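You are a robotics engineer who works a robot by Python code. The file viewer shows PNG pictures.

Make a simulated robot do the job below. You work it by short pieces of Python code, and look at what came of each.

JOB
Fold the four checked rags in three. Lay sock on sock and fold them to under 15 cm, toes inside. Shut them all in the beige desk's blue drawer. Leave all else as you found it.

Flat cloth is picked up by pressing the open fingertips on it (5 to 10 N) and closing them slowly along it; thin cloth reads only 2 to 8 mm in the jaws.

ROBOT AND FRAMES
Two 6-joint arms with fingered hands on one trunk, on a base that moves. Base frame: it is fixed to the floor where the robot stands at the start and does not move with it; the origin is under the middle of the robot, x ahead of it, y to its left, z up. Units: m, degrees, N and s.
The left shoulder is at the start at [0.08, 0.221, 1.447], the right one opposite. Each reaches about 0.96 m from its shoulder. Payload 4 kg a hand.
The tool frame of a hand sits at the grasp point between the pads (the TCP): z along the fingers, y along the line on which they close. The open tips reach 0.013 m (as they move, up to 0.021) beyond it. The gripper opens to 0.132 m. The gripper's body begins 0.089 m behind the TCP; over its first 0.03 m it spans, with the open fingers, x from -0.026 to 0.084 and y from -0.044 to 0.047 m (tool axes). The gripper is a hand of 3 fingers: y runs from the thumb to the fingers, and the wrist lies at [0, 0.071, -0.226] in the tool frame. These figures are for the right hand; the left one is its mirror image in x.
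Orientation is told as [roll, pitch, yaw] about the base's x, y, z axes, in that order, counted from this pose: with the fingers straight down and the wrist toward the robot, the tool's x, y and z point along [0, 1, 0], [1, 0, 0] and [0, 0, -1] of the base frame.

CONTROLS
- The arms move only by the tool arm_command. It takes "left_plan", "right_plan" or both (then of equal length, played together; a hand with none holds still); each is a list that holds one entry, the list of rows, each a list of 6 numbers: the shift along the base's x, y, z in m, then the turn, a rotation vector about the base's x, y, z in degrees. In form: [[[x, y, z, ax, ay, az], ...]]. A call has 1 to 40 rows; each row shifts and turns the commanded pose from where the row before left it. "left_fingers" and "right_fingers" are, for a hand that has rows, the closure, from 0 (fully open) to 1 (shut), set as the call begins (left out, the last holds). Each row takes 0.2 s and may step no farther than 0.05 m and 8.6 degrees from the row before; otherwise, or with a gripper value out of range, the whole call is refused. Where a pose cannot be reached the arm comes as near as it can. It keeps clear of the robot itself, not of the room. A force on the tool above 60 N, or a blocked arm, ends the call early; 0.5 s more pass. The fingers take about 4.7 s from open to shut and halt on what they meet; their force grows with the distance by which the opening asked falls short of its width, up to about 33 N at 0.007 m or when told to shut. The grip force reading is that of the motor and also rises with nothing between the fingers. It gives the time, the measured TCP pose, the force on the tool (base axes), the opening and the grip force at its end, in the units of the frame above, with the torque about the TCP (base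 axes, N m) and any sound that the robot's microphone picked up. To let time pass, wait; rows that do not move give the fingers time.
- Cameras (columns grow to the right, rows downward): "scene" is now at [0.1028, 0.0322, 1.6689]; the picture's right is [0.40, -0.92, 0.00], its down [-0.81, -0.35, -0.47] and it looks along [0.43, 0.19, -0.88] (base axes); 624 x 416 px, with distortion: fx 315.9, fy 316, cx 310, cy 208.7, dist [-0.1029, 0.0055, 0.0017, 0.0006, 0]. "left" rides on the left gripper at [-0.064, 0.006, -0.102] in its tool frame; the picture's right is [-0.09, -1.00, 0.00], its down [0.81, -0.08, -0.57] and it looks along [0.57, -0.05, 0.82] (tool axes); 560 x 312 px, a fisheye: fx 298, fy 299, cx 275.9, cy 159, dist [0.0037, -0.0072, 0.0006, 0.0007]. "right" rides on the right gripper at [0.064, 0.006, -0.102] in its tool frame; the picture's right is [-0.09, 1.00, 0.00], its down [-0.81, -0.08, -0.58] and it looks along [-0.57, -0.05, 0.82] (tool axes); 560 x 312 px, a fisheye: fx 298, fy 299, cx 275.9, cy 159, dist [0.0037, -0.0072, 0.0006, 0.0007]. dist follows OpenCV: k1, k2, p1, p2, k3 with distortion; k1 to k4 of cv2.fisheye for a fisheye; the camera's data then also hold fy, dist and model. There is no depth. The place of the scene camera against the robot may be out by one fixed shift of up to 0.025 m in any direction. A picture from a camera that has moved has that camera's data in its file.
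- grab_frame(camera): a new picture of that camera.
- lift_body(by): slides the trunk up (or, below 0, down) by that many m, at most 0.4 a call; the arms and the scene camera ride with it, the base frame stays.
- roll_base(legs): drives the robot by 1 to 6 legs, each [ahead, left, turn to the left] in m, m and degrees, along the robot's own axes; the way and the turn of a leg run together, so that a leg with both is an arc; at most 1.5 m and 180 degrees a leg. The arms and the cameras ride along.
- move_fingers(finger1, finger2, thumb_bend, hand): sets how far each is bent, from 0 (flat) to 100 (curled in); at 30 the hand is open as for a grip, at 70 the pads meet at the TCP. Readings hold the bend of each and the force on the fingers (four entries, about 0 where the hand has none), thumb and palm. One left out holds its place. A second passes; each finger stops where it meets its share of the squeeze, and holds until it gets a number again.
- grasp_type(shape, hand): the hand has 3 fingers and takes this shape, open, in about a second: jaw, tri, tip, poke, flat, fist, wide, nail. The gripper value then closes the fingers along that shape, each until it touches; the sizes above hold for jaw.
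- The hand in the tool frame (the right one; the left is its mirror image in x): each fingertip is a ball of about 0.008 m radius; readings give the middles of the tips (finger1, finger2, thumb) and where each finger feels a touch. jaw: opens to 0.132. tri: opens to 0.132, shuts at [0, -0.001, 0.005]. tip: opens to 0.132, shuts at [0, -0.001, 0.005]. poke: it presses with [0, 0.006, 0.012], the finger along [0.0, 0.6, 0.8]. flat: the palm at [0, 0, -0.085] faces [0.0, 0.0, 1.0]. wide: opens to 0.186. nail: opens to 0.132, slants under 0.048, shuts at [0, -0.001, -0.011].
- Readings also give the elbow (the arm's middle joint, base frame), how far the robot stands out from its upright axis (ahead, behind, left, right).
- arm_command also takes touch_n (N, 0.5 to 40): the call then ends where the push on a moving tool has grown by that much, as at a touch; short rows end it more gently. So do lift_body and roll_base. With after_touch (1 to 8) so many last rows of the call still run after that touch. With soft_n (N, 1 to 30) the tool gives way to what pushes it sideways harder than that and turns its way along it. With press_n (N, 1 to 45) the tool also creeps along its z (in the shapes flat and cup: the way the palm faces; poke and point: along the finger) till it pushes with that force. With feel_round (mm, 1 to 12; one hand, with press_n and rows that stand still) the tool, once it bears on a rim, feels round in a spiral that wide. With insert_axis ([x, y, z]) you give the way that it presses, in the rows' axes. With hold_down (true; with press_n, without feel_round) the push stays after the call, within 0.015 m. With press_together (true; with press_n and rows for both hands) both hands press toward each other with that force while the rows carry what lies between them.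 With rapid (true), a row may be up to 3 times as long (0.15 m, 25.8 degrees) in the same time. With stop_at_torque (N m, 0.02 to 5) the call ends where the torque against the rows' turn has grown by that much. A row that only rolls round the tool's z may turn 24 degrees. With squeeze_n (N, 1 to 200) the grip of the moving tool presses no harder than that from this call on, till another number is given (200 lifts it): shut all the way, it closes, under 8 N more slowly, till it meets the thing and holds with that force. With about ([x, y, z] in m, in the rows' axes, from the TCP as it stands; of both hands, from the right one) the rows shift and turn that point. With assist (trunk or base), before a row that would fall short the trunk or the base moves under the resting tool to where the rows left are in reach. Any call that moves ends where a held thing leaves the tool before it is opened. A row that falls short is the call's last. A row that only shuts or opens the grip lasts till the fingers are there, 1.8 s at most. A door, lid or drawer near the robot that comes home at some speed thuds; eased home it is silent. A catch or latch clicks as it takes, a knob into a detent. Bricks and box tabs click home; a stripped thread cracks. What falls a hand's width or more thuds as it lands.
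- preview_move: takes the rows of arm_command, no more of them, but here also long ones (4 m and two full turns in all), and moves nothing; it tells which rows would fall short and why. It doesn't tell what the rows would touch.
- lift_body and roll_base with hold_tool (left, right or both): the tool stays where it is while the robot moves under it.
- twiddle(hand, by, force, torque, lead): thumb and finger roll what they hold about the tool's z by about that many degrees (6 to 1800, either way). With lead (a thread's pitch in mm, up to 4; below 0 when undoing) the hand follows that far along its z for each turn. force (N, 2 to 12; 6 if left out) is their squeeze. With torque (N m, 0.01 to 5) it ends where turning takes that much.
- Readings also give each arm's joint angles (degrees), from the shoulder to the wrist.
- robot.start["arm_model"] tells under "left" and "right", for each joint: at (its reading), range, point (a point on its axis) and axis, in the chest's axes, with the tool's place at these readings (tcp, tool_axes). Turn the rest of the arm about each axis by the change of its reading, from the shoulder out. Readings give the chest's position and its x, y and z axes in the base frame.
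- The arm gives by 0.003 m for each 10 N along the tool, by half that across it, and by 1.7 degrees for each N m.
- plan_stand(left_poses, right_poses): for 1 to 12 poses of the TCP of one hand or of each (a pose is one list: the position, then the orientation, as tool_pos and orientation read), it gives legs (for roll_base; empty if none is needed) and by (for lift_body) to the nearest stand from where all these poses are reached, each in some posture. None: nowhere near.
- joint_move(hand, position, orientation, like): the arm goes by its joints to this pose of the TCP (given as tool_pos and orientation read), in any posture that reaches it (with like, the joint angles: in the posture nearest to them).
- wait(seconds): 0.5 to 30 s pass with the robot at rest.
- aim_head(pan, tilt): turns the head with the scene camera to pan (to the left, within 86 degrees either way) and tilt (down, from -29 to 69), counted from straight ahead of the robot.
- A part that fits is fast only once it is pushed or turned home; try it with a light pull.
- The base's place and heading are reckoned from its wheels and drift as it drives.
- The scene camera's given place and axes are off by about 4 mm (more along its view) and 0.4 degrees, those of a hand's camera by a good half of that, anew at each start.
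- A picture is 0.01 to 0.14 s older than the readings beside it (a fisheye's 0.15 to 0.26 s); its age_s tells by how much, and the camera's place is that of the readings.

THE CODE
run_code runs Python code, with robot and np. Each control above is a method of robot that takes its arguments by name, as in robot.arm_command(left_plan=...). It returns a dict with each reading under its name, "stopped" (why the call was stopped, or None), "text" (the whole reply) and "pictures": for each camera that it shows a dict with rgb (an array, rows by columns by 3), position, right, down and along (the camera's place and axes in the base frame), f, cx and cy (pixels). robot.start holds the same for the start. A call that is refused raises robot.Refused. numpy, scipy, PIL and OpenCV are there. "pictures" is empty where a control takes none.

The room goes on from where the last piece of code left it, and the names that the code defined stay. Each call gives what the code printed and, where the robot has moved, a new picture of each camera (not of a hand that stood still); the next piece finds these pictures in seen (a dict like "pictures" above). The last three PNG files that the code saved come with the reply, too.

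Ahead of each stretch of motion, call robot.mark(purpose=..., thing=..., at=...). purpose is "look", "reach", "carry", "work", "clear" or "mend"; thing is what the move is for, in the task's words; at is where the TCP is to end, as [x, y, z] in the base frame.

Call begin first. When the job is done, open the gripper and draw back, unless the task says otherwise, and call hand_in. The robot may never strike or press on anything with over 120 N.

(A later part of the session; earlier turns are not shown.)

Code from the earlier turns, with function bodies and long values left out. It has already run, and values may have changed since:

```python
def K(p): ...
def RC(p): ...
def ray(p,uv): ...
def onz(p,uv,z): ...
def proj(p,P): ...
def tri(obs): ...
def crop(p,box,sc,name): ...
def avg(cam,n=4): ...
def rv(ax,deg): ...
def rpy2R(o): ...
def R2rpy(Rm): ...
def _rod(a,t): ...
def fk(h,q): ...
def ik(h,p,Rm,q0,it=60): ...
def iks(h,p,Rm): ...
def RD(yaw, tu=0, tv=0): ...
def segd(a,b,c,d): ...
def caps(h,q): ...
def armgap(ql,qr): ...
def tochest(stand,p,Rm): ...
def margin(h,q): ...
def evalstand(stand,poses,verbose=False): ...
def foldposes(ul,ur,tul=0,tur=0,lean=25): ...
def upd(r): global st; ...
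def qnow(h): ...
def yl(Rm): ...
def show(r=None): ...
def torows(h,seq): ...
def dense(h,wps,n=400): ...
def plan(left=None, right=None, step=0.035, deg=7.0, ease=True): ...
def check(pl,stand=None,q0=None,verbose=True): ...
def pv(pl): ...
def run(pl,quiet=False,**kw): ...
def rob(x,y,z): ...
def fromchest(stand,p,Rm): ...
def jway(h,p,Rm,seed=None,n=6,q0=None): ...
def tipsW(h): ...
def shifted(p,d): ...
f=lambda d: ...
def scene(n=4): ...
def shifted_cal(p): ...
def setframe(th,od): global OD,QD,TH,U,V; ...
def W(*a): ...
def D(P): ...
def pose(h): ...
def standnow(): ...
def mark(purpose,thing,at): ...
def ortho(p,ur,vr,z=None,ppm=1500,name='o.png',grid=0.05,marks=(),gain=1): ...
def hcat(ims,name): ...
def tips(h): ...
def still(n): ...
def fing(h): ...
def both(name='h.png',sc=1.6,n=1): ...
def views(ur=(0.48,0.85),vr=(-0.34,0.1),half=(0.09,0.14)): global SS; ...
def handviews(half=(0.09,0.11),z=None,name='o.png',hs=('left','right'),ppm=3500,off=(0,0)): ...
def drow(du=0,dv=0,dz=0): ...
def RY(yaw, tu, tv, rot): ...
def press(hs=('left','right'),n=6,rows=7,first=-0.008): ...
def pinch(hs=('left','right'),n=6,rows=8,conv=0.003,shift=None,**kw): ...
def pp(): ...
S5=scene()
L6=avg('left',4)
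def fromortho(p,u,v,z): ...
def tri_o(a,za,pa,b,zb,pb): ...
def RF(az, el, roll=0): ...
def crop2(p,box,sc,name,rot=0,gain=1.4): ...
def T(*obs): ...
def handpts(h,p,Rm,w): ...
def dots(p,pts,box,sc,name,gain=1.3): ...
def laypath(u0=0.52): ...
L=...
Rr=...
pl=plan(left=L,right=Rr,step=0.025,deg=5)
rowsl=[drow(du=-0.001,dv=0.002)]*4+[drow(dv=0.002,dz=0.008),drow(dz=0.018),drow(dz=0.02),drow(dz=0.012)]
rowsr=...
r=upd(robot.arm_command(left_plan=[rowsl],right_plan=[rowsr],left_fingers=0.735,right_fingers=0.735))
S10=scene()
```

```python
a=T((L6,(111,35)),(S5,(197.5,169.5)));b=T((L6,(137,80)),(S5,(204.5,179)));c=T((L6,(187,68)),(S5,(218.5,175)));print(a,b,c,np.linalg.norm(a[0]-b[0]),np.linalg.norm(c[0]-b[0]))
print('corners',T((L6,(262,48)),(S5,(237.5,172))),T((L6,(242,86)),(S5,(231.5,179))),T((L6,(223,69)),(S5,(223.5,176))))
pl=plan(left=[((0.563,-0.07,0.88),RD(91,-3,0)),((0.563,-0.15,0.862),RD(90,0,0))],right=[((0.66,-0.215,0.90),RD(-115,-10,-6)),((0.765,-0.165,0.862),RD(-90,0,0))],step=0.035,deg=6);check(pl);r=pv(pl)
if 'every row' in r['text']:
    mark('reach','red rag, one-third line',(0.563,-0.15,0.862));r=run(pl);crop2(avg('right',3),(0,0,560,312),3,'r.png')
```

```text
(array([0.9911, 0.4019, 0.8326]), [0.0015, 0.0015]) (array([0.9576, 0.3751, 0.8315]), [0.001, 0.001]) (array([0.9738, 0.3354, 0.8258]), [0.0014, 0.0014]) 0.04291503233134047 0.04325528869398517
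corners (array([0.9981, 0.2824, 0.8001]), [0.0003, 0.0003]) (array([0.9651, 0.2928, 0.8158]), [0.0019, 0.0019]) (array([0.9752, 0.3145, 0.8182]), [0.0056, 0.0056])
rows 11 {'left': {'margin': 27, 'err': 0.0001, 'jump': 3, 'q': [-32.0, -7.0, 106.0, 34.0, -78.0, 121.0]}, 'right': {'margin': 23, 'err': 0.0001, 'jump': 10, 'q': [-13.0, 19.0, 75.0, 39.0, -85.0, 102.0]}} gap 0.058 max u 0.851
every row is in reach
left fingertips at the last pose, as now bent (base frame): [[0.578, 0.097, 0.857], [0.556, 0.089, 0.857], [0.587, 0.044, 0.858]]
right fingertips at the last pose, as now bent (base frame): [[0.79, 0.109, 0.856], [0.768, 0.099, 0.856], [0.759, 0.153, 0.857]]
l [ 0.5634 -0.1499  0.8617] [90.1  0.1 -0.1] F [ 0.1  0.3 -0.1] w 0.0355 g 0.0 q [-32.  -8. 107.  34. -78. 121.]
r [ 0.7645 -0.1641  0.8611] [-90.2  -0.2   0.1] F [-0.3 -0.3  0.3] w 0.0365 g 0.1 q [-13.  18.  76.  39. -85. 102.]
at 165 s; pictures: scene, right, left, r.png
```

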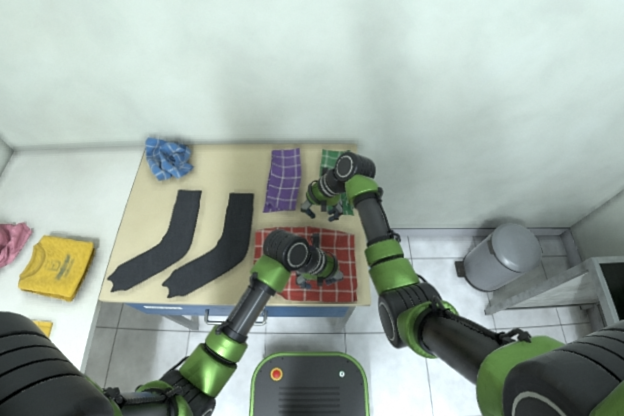

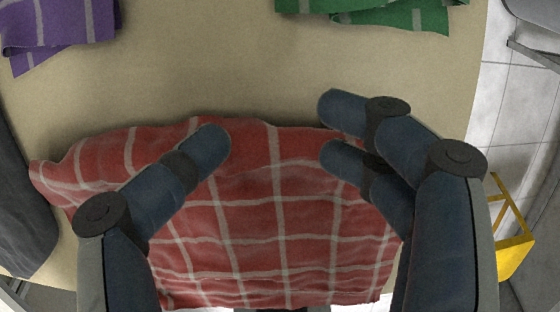

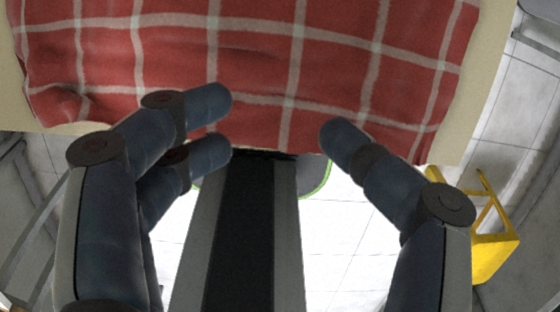

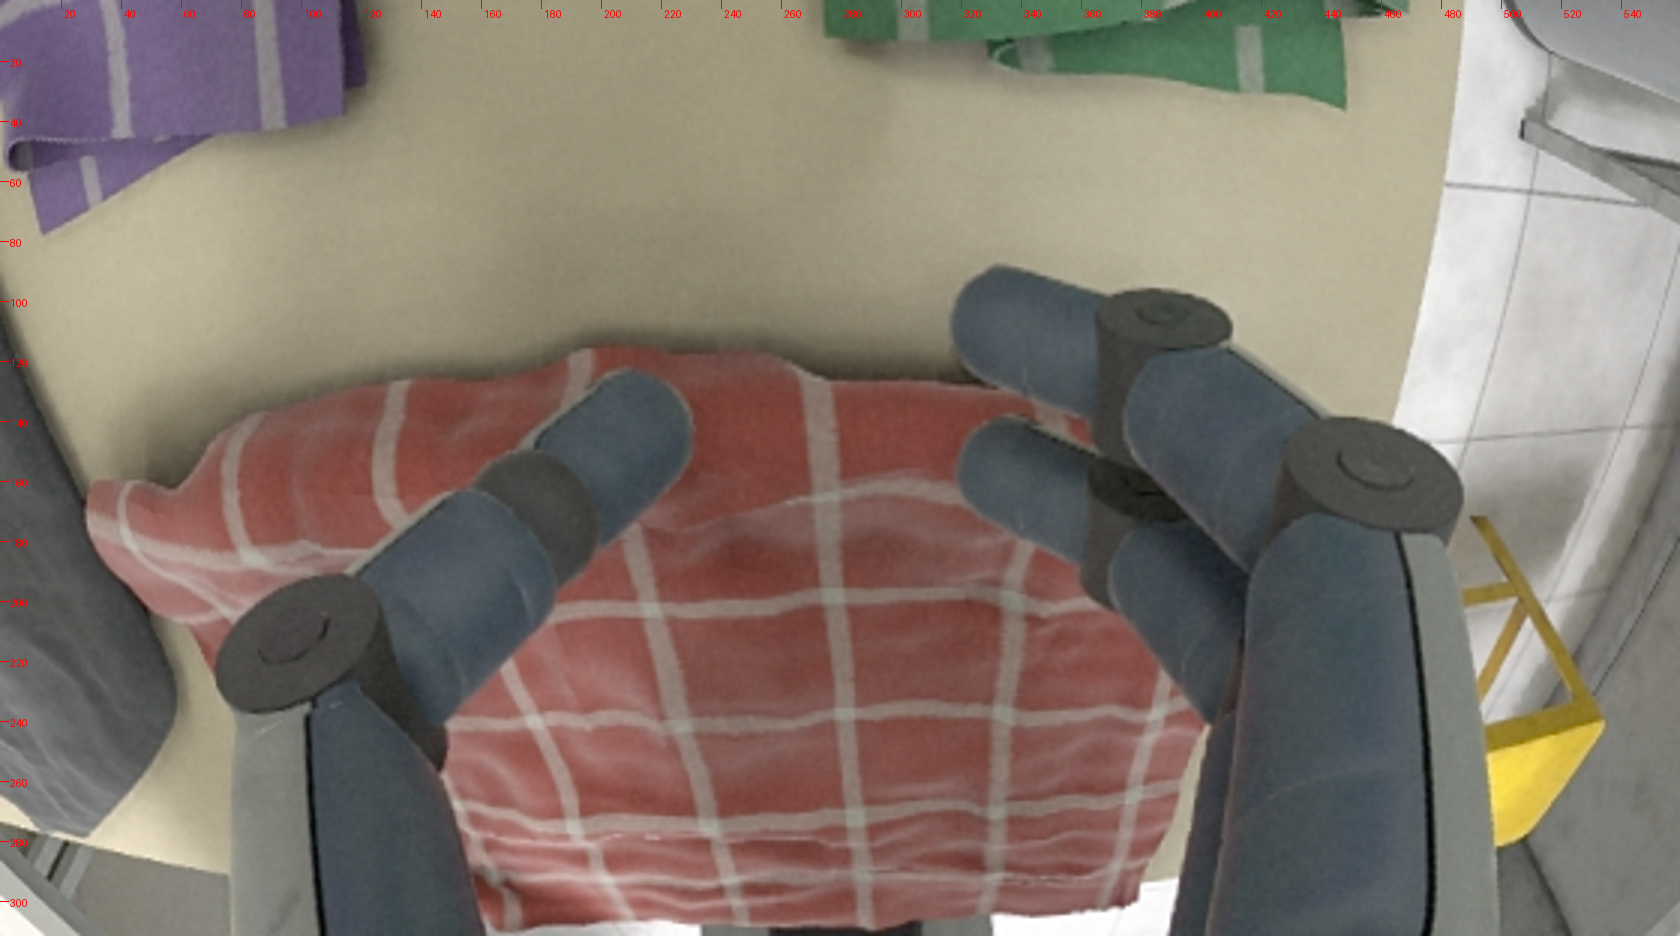

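```python
pl=plan(left=[((0.562,-0.161,0.83),RD(90,0,0.5))],right=[((0.735,-0.163,0.85),None),((0.713,-0.163,0.83),RD(-90,0,0))][1:],step=0.02);check(pl)
mark('reach','red rag, one-third line',(0.562,-0.161,0.815));run(pl,quiet=True);press(rows=8)
mark('work','red rag, pinch a ridge',(0.562,-0.161,0.815));pinch(rows=9,conv=0.002,squeeze_n=10);both();S10=scene();ortho(S10,(0.45,0.9),(-0.36,0.14),z=0.802,ppm=2400)
```

```text
rows 5 {'left': {'margin': 38, 'err': 0.0001, 'jump': 2, 'q': [-33.0, -7.0, 101.0, 35.0, -72.0, 119.0]}, 'right': {'margin': 31, 'err': 0.0001, 'jump': 2, 'q': [-15.0, 10.0, 81.0, 39.0, -82.0, 102.0]}} gap 0.021 max u 0.844
l [ 0.5619 -0.1614  0.8152] [90.1  0.1  0.3] F [0.2 0.7 6. ] w 0.0353 g 0.1 q [-34.  -6.  98.  35. -70. 118.]
r [ 0.7135 -0.1637  0.8153] [-89.8  -0.3   0.1] F [-1.4 -1.5  7.2] w 0.0328 g 0.1 q [-14.  10.  78.  39. -80. 100.]
l [ 0.5638 -0.1613  0.8158] [90.1  0.2  0.6] F [-1.8 -0.4  6.5] w 0.0 g 9.5 q [-33.  -6.  98.  35. -70. 118.]
r [ 0.7123 -0.1636  0.8162] [-89.7  -0.4  -0. ] F [ 1.  -1.2  6.8] w 0.0 g 9.8 q [-14.  10.  79.  39. -80. 100.]
at 174 s; pictures: scene, right, left, h.png, o.png
```

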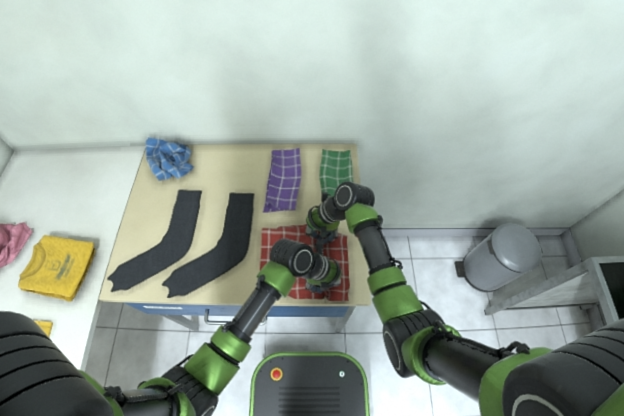

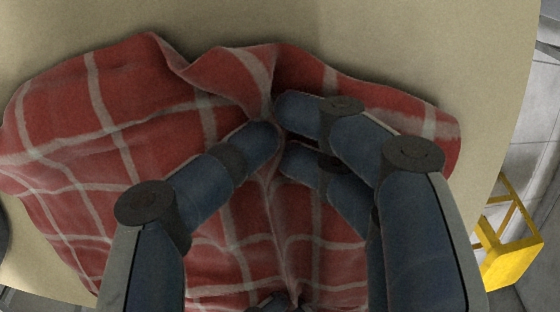

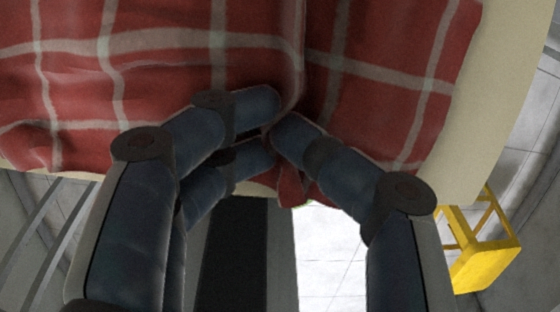

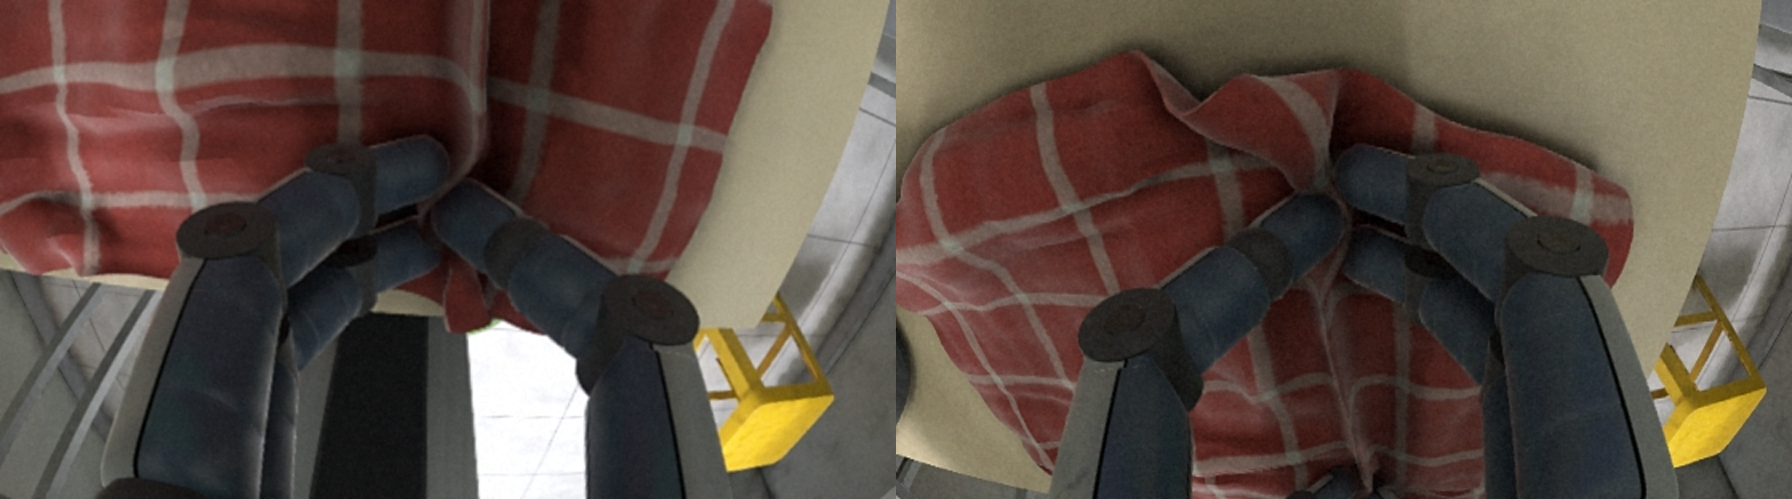

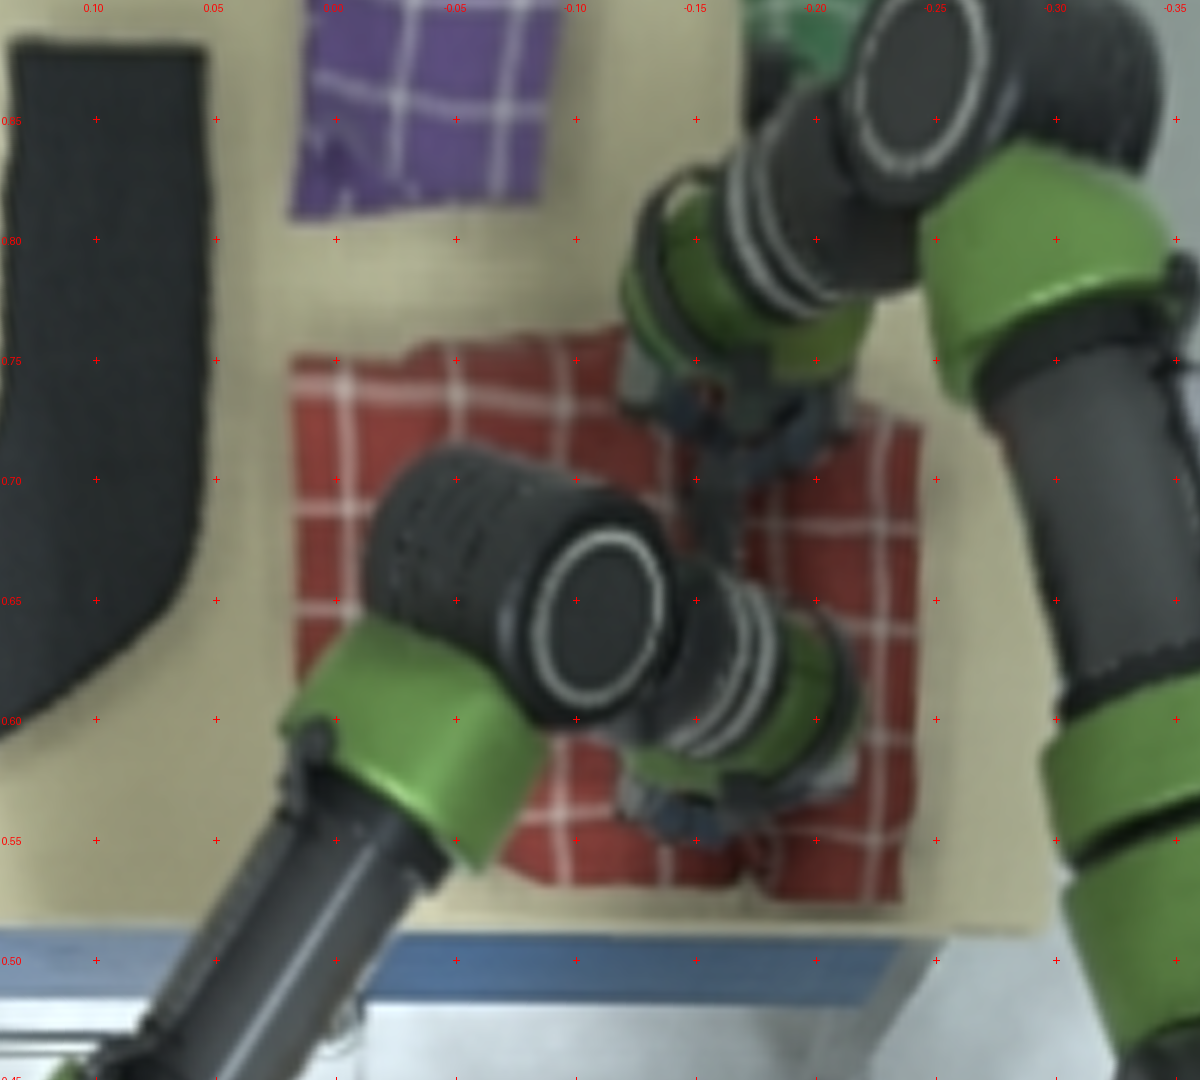

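```python
way=[(-0.152,0.855,3),(-0.125,0.895,6),(-0.082,0.908,9),(-0.035,0.885,13),(-0.005,0.85,17),(0.006,0.828,20)]
pl=plan(left=[((0.563,v-0.001,z),RD(90,0,t)) for v,z,t in way],right=[((0.714,v+0.001,z),RD(-90,0,t)) for v,z,t in way],step=0.016,deg=4)
q,e,g=check(pl);r=pv(pl)
if 'every row' in r['text']:
    mark('work','red rag, fold in three',(0.563,0.005,0.826));r=run(pl);both();handviews(half=(0.09,0.12),ppm=3200,off=(0,-0.04),z=0.805)
```

```text
rows 18 {'left': {'margin': 18, 'err': 0.0001, 'jump': 4, 'q': [11.0, -14.0, 100.0, 59.0, -97.0, 82.0]}, 'right': {'margin': 27, 'err': 0.0001, 'jump': 6, 'q': [-40.0, 33.0, 49.0, 16.0, -69.0, 126.0]}} gap 0.019 max u 0.800
every row is in reach
left fingertips at the last pose, as now bent (base frame): [[0.529, 0.222, 0.817], [0.507, 0.212, 0.818], [0.523, 0.206, 0.824]]
right fingertips at the last pose, as now bent (base frame): [[0.674, 0.263, 0.822], [0.651, 0.256, 0.822], [0.657, 0.273, 0.818]]
l [0.5634 0.0063 0.8252] [89.7 -0.2 20. ] F [-0.6 -0.6  0.8] w 0.0 g 10.5 q [ 10. -14. 100.  59. -97.  81.]
r [0.7126 0.007  0.8248] [-90.2   0.4  19.8] F [-2.5 -1.9  0.4] w 0.0 g 9.9 q [-40.  32.  50.  17. -69. 126.]
at 179 s; pictures: scene, right, left, h.png, o.png
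```

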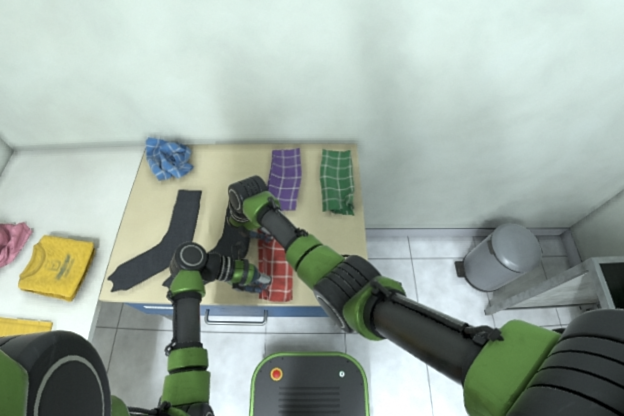

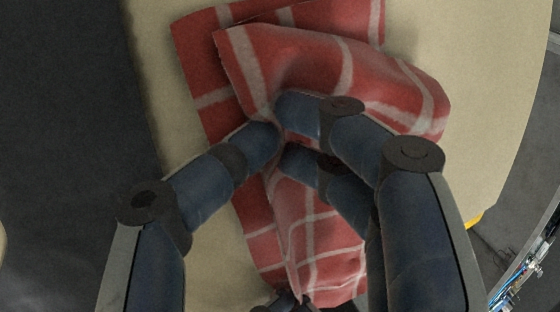

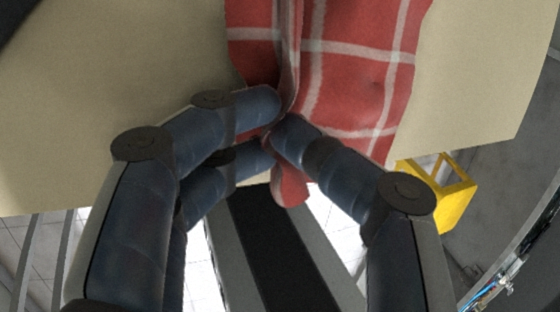

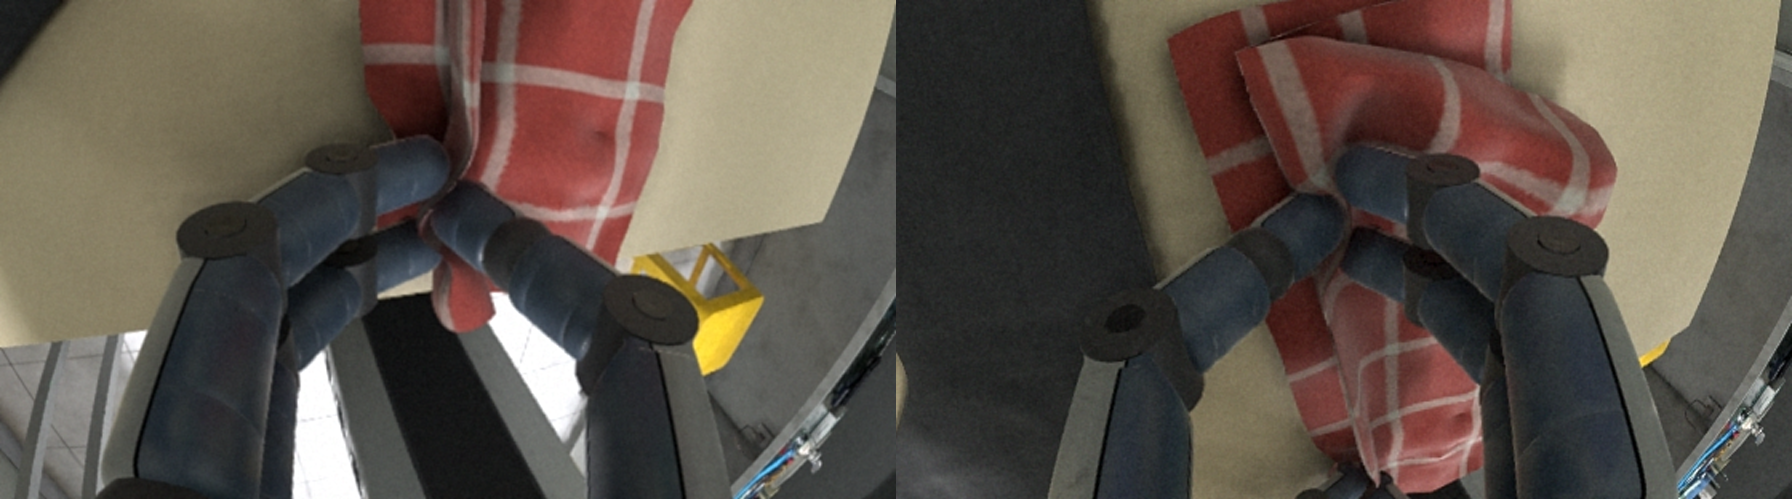

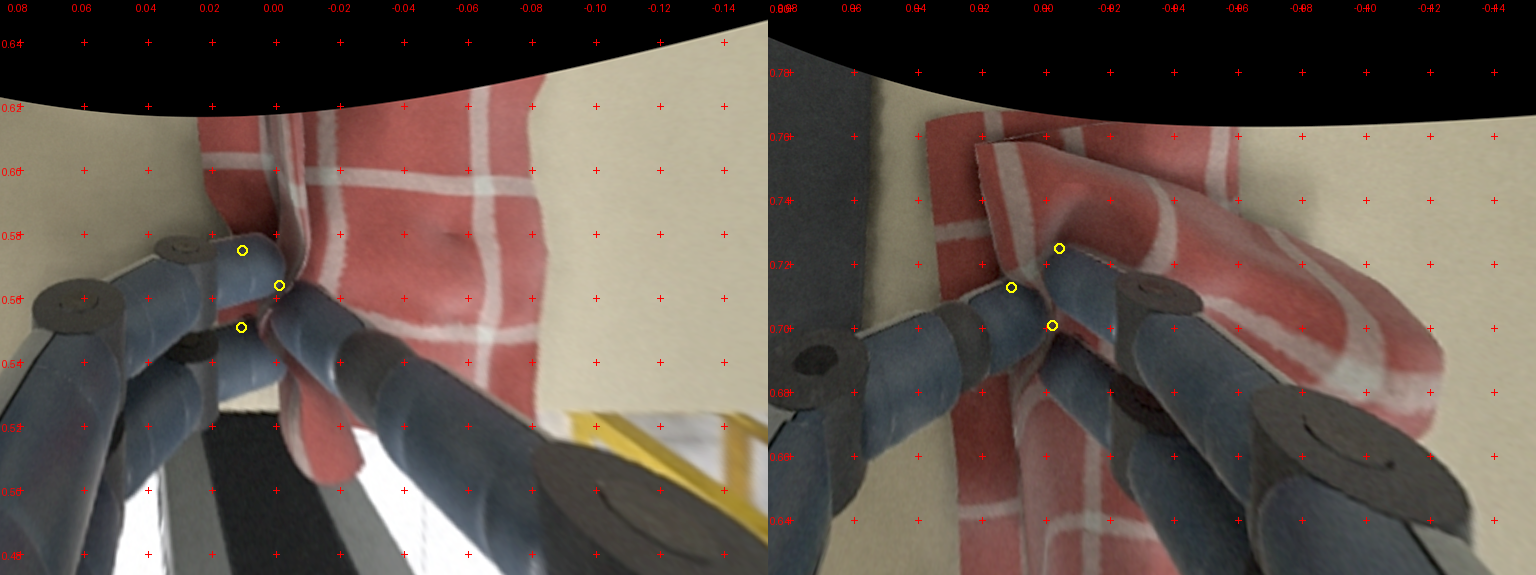

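```python
r=upd(robot.arm_command(left_plan=[[drow(dv=0.003),drow(dv=0.003)]],right_plan=[[drow(dv=0.005),drow(dv=0.004)]]))
mark('clear','red rag',(0.563,0.04,0.88))
rows=[drow(dv=0.003,dz=0.001)]*4+[drow(dv=0.004,dz=0.004),drow(dv=0.004,dz=0.012),drow(dv=0.004,dz=0.02),drow(dv=0.002,dz=0.02)]
rowsr=rows[:5]+[drow(du=0.005,dz=0.014),drow(du=0.015,dv=-0.005,dz=0.022),drow(du=0.02,dv=-0.01,dz=0.02)]
r=upd(robot.arm_command(left_plan=[rows],right_plan=[rowsr],left_fingers=0.6,right_fingers=0.6));show(r);both();handviews(half=(0.13,0.12),ppm=3000,off=(-0.02,-0.05),z=0.805)
```

```text
l [0.5624 0.0378 0.8851] [89.8 -0.2 19.9] F [-0.5 -0.4 -0.1] w 0.0531 g 0.0 q [  17.  -14.  110.   60. -107.   87.]
r [0.7533 0.0167 0.8883] [-90.2   0.5  19.7] F [-2.1 -1.  -0.5] w 0.0531 g 0.1 q [-38.  38.  50.  16. -76. 126.]
at 183 s; pictures: scene, right, left, h.png, o.png
```

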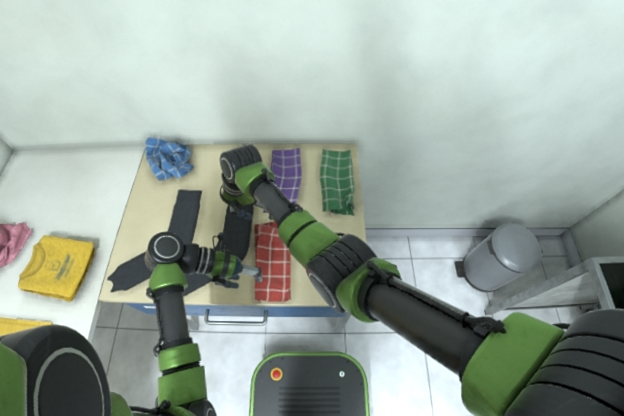

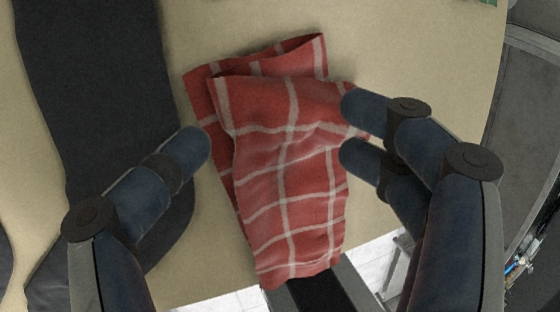

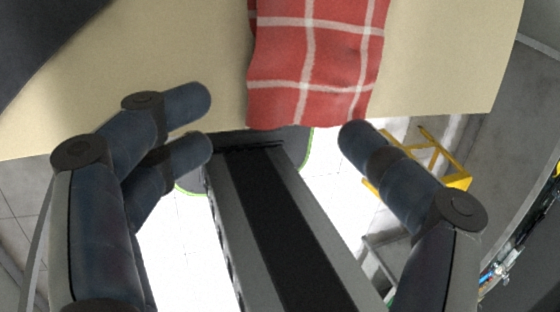

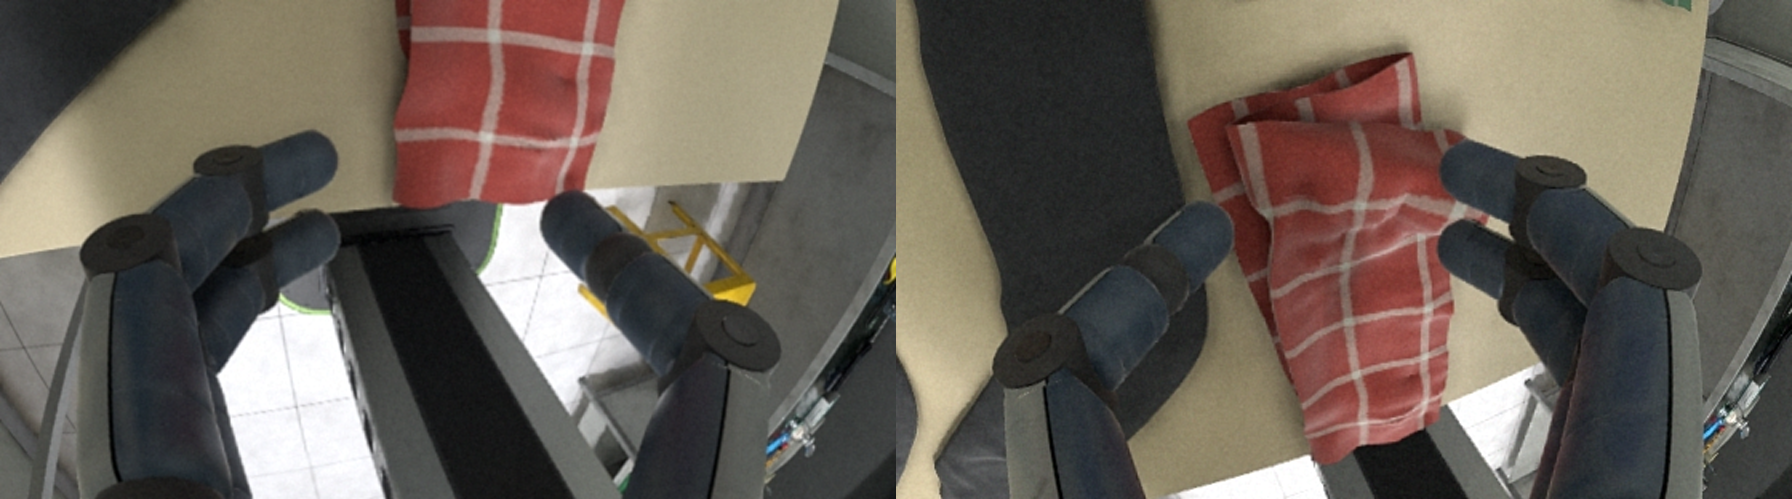

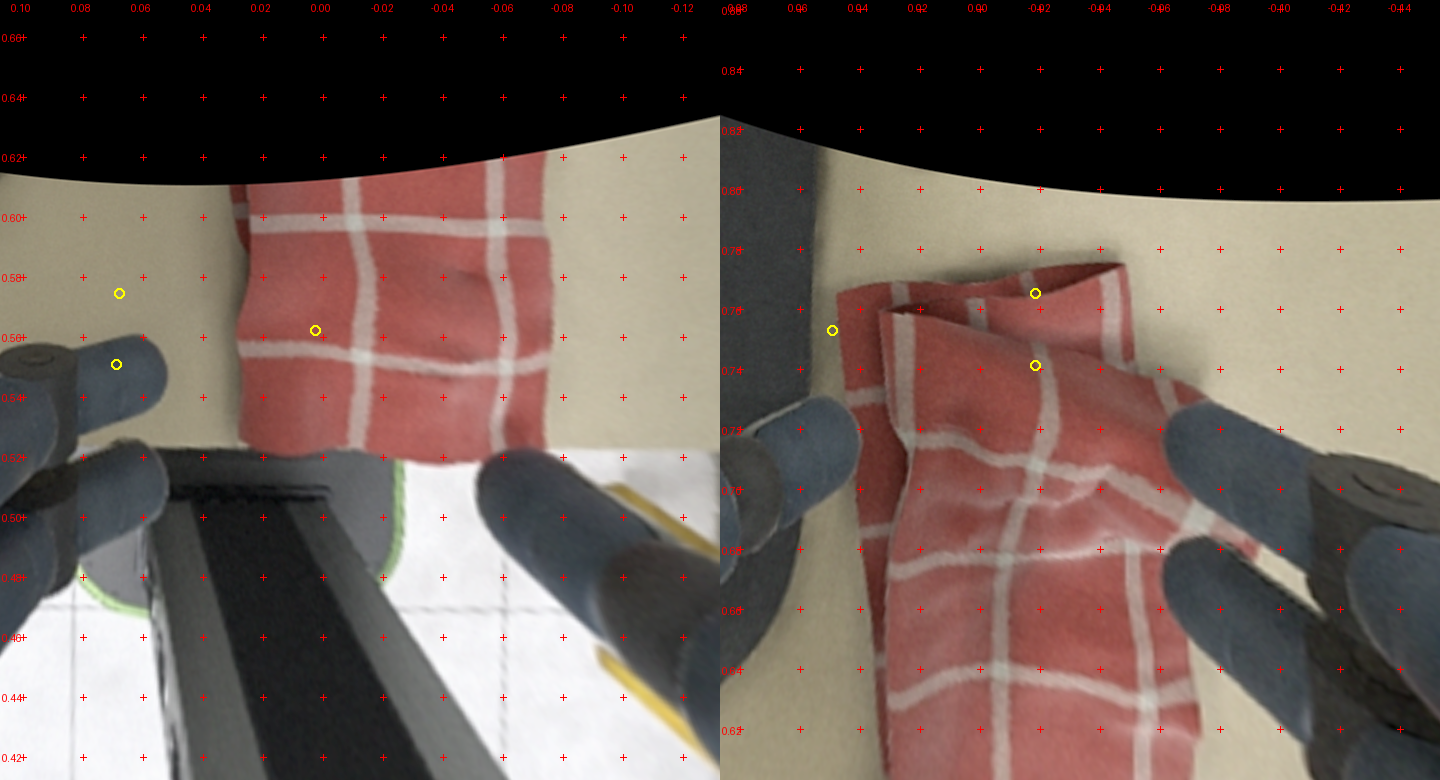

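```python
mark('reach','purple rag',(0.95,0.2,0.888))
r=upd(robot.roll_base(legs=[[0.02,0.185,0],[0.178,0,0]]));show(r);print(standnow())
r=upd(robot.aim_head(pan=0,tilt=67))
S11=scene();ortho(S11,(0.45,1.2),(-0.38,0.62),z=0.803)
```

```text
l [0.7636 0.2221 0.8855] [89.6 -0.3 19.9] F [-0.7 -0.6  0.2] w 0.0531 g 0.0 q [  17.  -14.  110.   60. -107.   87.]
r [0.9544 0.2009 0.8886] [-90.3   0.5  20.1] F [-1.6 -1.4 -0.4] w 0.0531 g 0.0 q [-38.  38.  50.  16. -76. 126.]
(0.403072914299171, 0.06393807212940746, -0.34973729184961094, 1.4472)
at 187 s; pictures: scene, right, left, o.png
```

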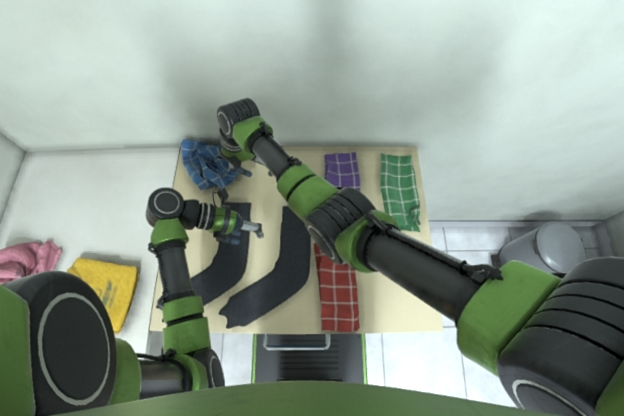

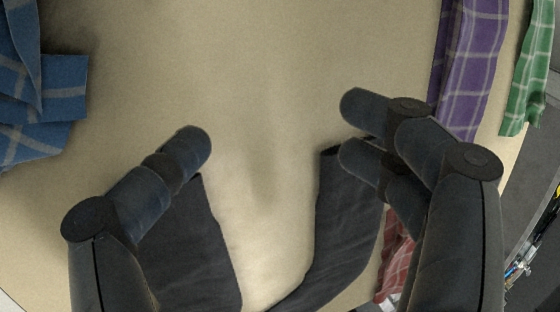

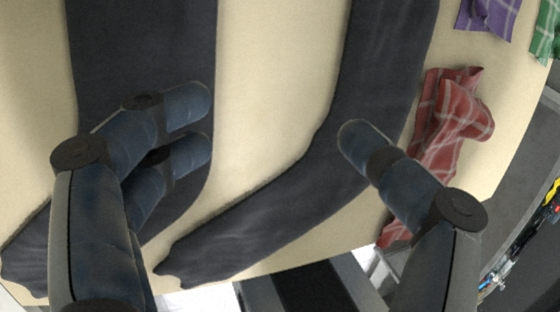

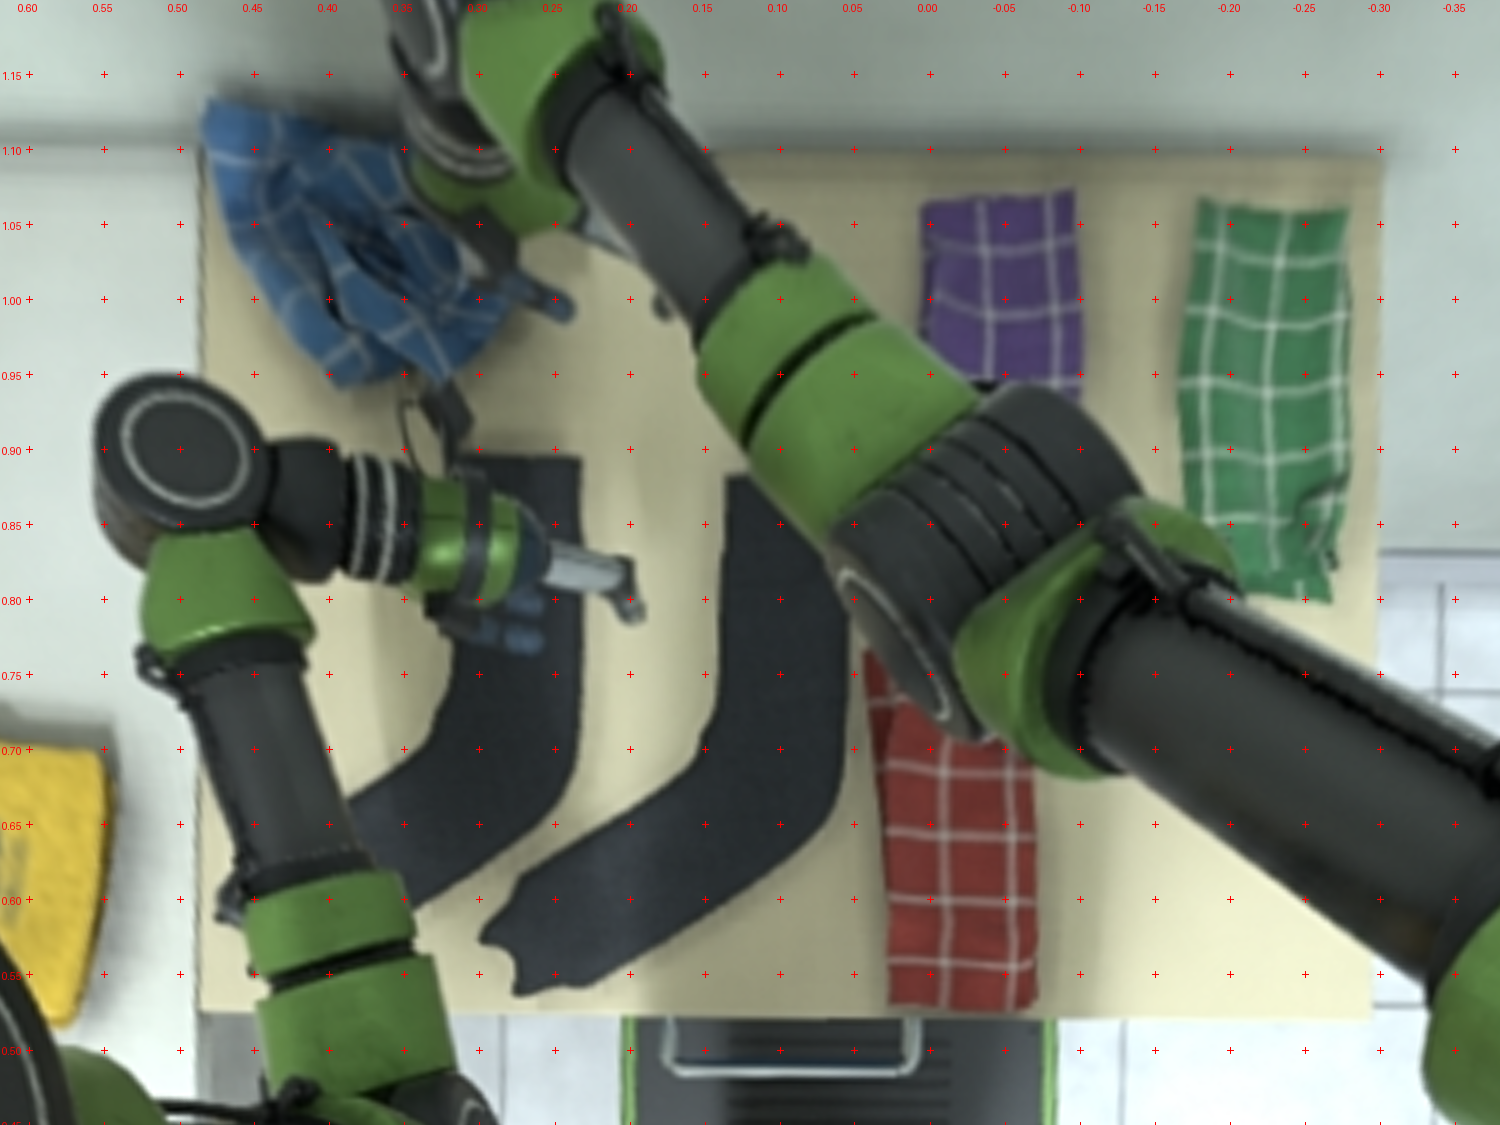

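```python
def touchdown(h,n=3,fast=0.009):
    r=upd(robot.arm_command(**{h+'_plan':[[drow(dz=-fast/2)]*2+[drow(dz=-0.0015)]*7]},touch_n=n));show(r);return r
pl=plan(right=[((0.945,0.03,0.88),RD(-90,0,6)),((0.94,-0.042,0.83),RD(-90,0,0))],step=0.035,deg=6);check(pl)
mark('reach','purple rag',(0.94,-0.042,0.817));run(pl,quiet=True)
r=touchdown('right');p,Rm=pose('right')
if r['stopped'] and p[2]<0.821:
    pl=plan(right=[((0.942,-0.103,p[2]),RD(-88))],step=0.016)
    mark('carry','purple rag, slide it aside',(0.942,-0.103,p[2]));r=run(pl)
    pl=plan(right=[((0.935,-0.10,0.86),RD(-89,-3,0)),((0.84,-0.05,0.885),RD(-90,-12,1)),((0.775,-0.02,0.875),RD(-90,-20,3.5))],step=0.03);check(pl)
    mark('reach','red rag, far end',(0.775,-0.02,0.875));r=run(pl)
    S11=scene();ortho(S11,(0.45,1.2),(-0.38,0.2),z=0.803);R11=avg('right',3);L11=avg('left',3);crop2(R11,(130,40,430,312),4,'r.png');crop2(L11,(380,30,530,200),6,'l.png')
```

```text
rows 9 {'right': {'margin': 26, 'err': 0.0001, 'jump': 9, 'q': [-6.0, 12.0, 78.0, 40.0, -87.0, 95.0]}} gap 0.066 max u 1.041
STOPPED: stopped in row 8 (right hand): the force on the tool changed by as much as was asked; the commanded pose now lies on the row's line, as far along as the tool got
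l [0.7648 0.2214 0.8852] [89.6 -0.2 19.9] F [-0.5 -0.5  0.1] w 0.0531 g 0.0 q [  17.  -14.  110.   60. -107.   87.]
r [ 0.9398 -0.0422  0.8173] [-90.    0.   -0.1] F [-0.1 -0.5  1. ] w 0.0531 g 0.1 q [ -6.  13.  76.  40. -85.  93.]
l [0.7645 0.2213 0.8853] [89.6 -0.2 19.9] F [-0.8 -0.3  0.2] w 0.0531 g 0.1 q [  17.  -14.  110.   60. -107.   87.]
r [ 0.9415 -0.1026  0.8166] [-88.1   0.1   0.2] F [-0.1 -0.1  1.3] w 0.0533 g 0.0 q [  1.  13.  75.  40. -91.  86.]
rows 9 {'right': {'margin': 21, 'err': 0.0, 'jump': 9, 'q': [-21.0, -23.0, 120.0, 30.0, -69.0, 99.0]}} gap 0.175 max u 1.026
l [0.7644 0.2213 0.8854] [89.6 -0.2 19.9] F [-0.6 -0.3  0.1] w 0.0531 g 0.0 q [  17.  -14.  110.   60. -107.   87.]
r [ 0.7744 -0.0207  0.8754] [-89.7 -20.2   3.2] F [ 0.5 -0.6  0.2] w 0.0533 g 0.0 q [-20. -23. 120.  30. -69.  98.]
at 197 s; pictures: scene, right, o.png, r.png, l.png
```

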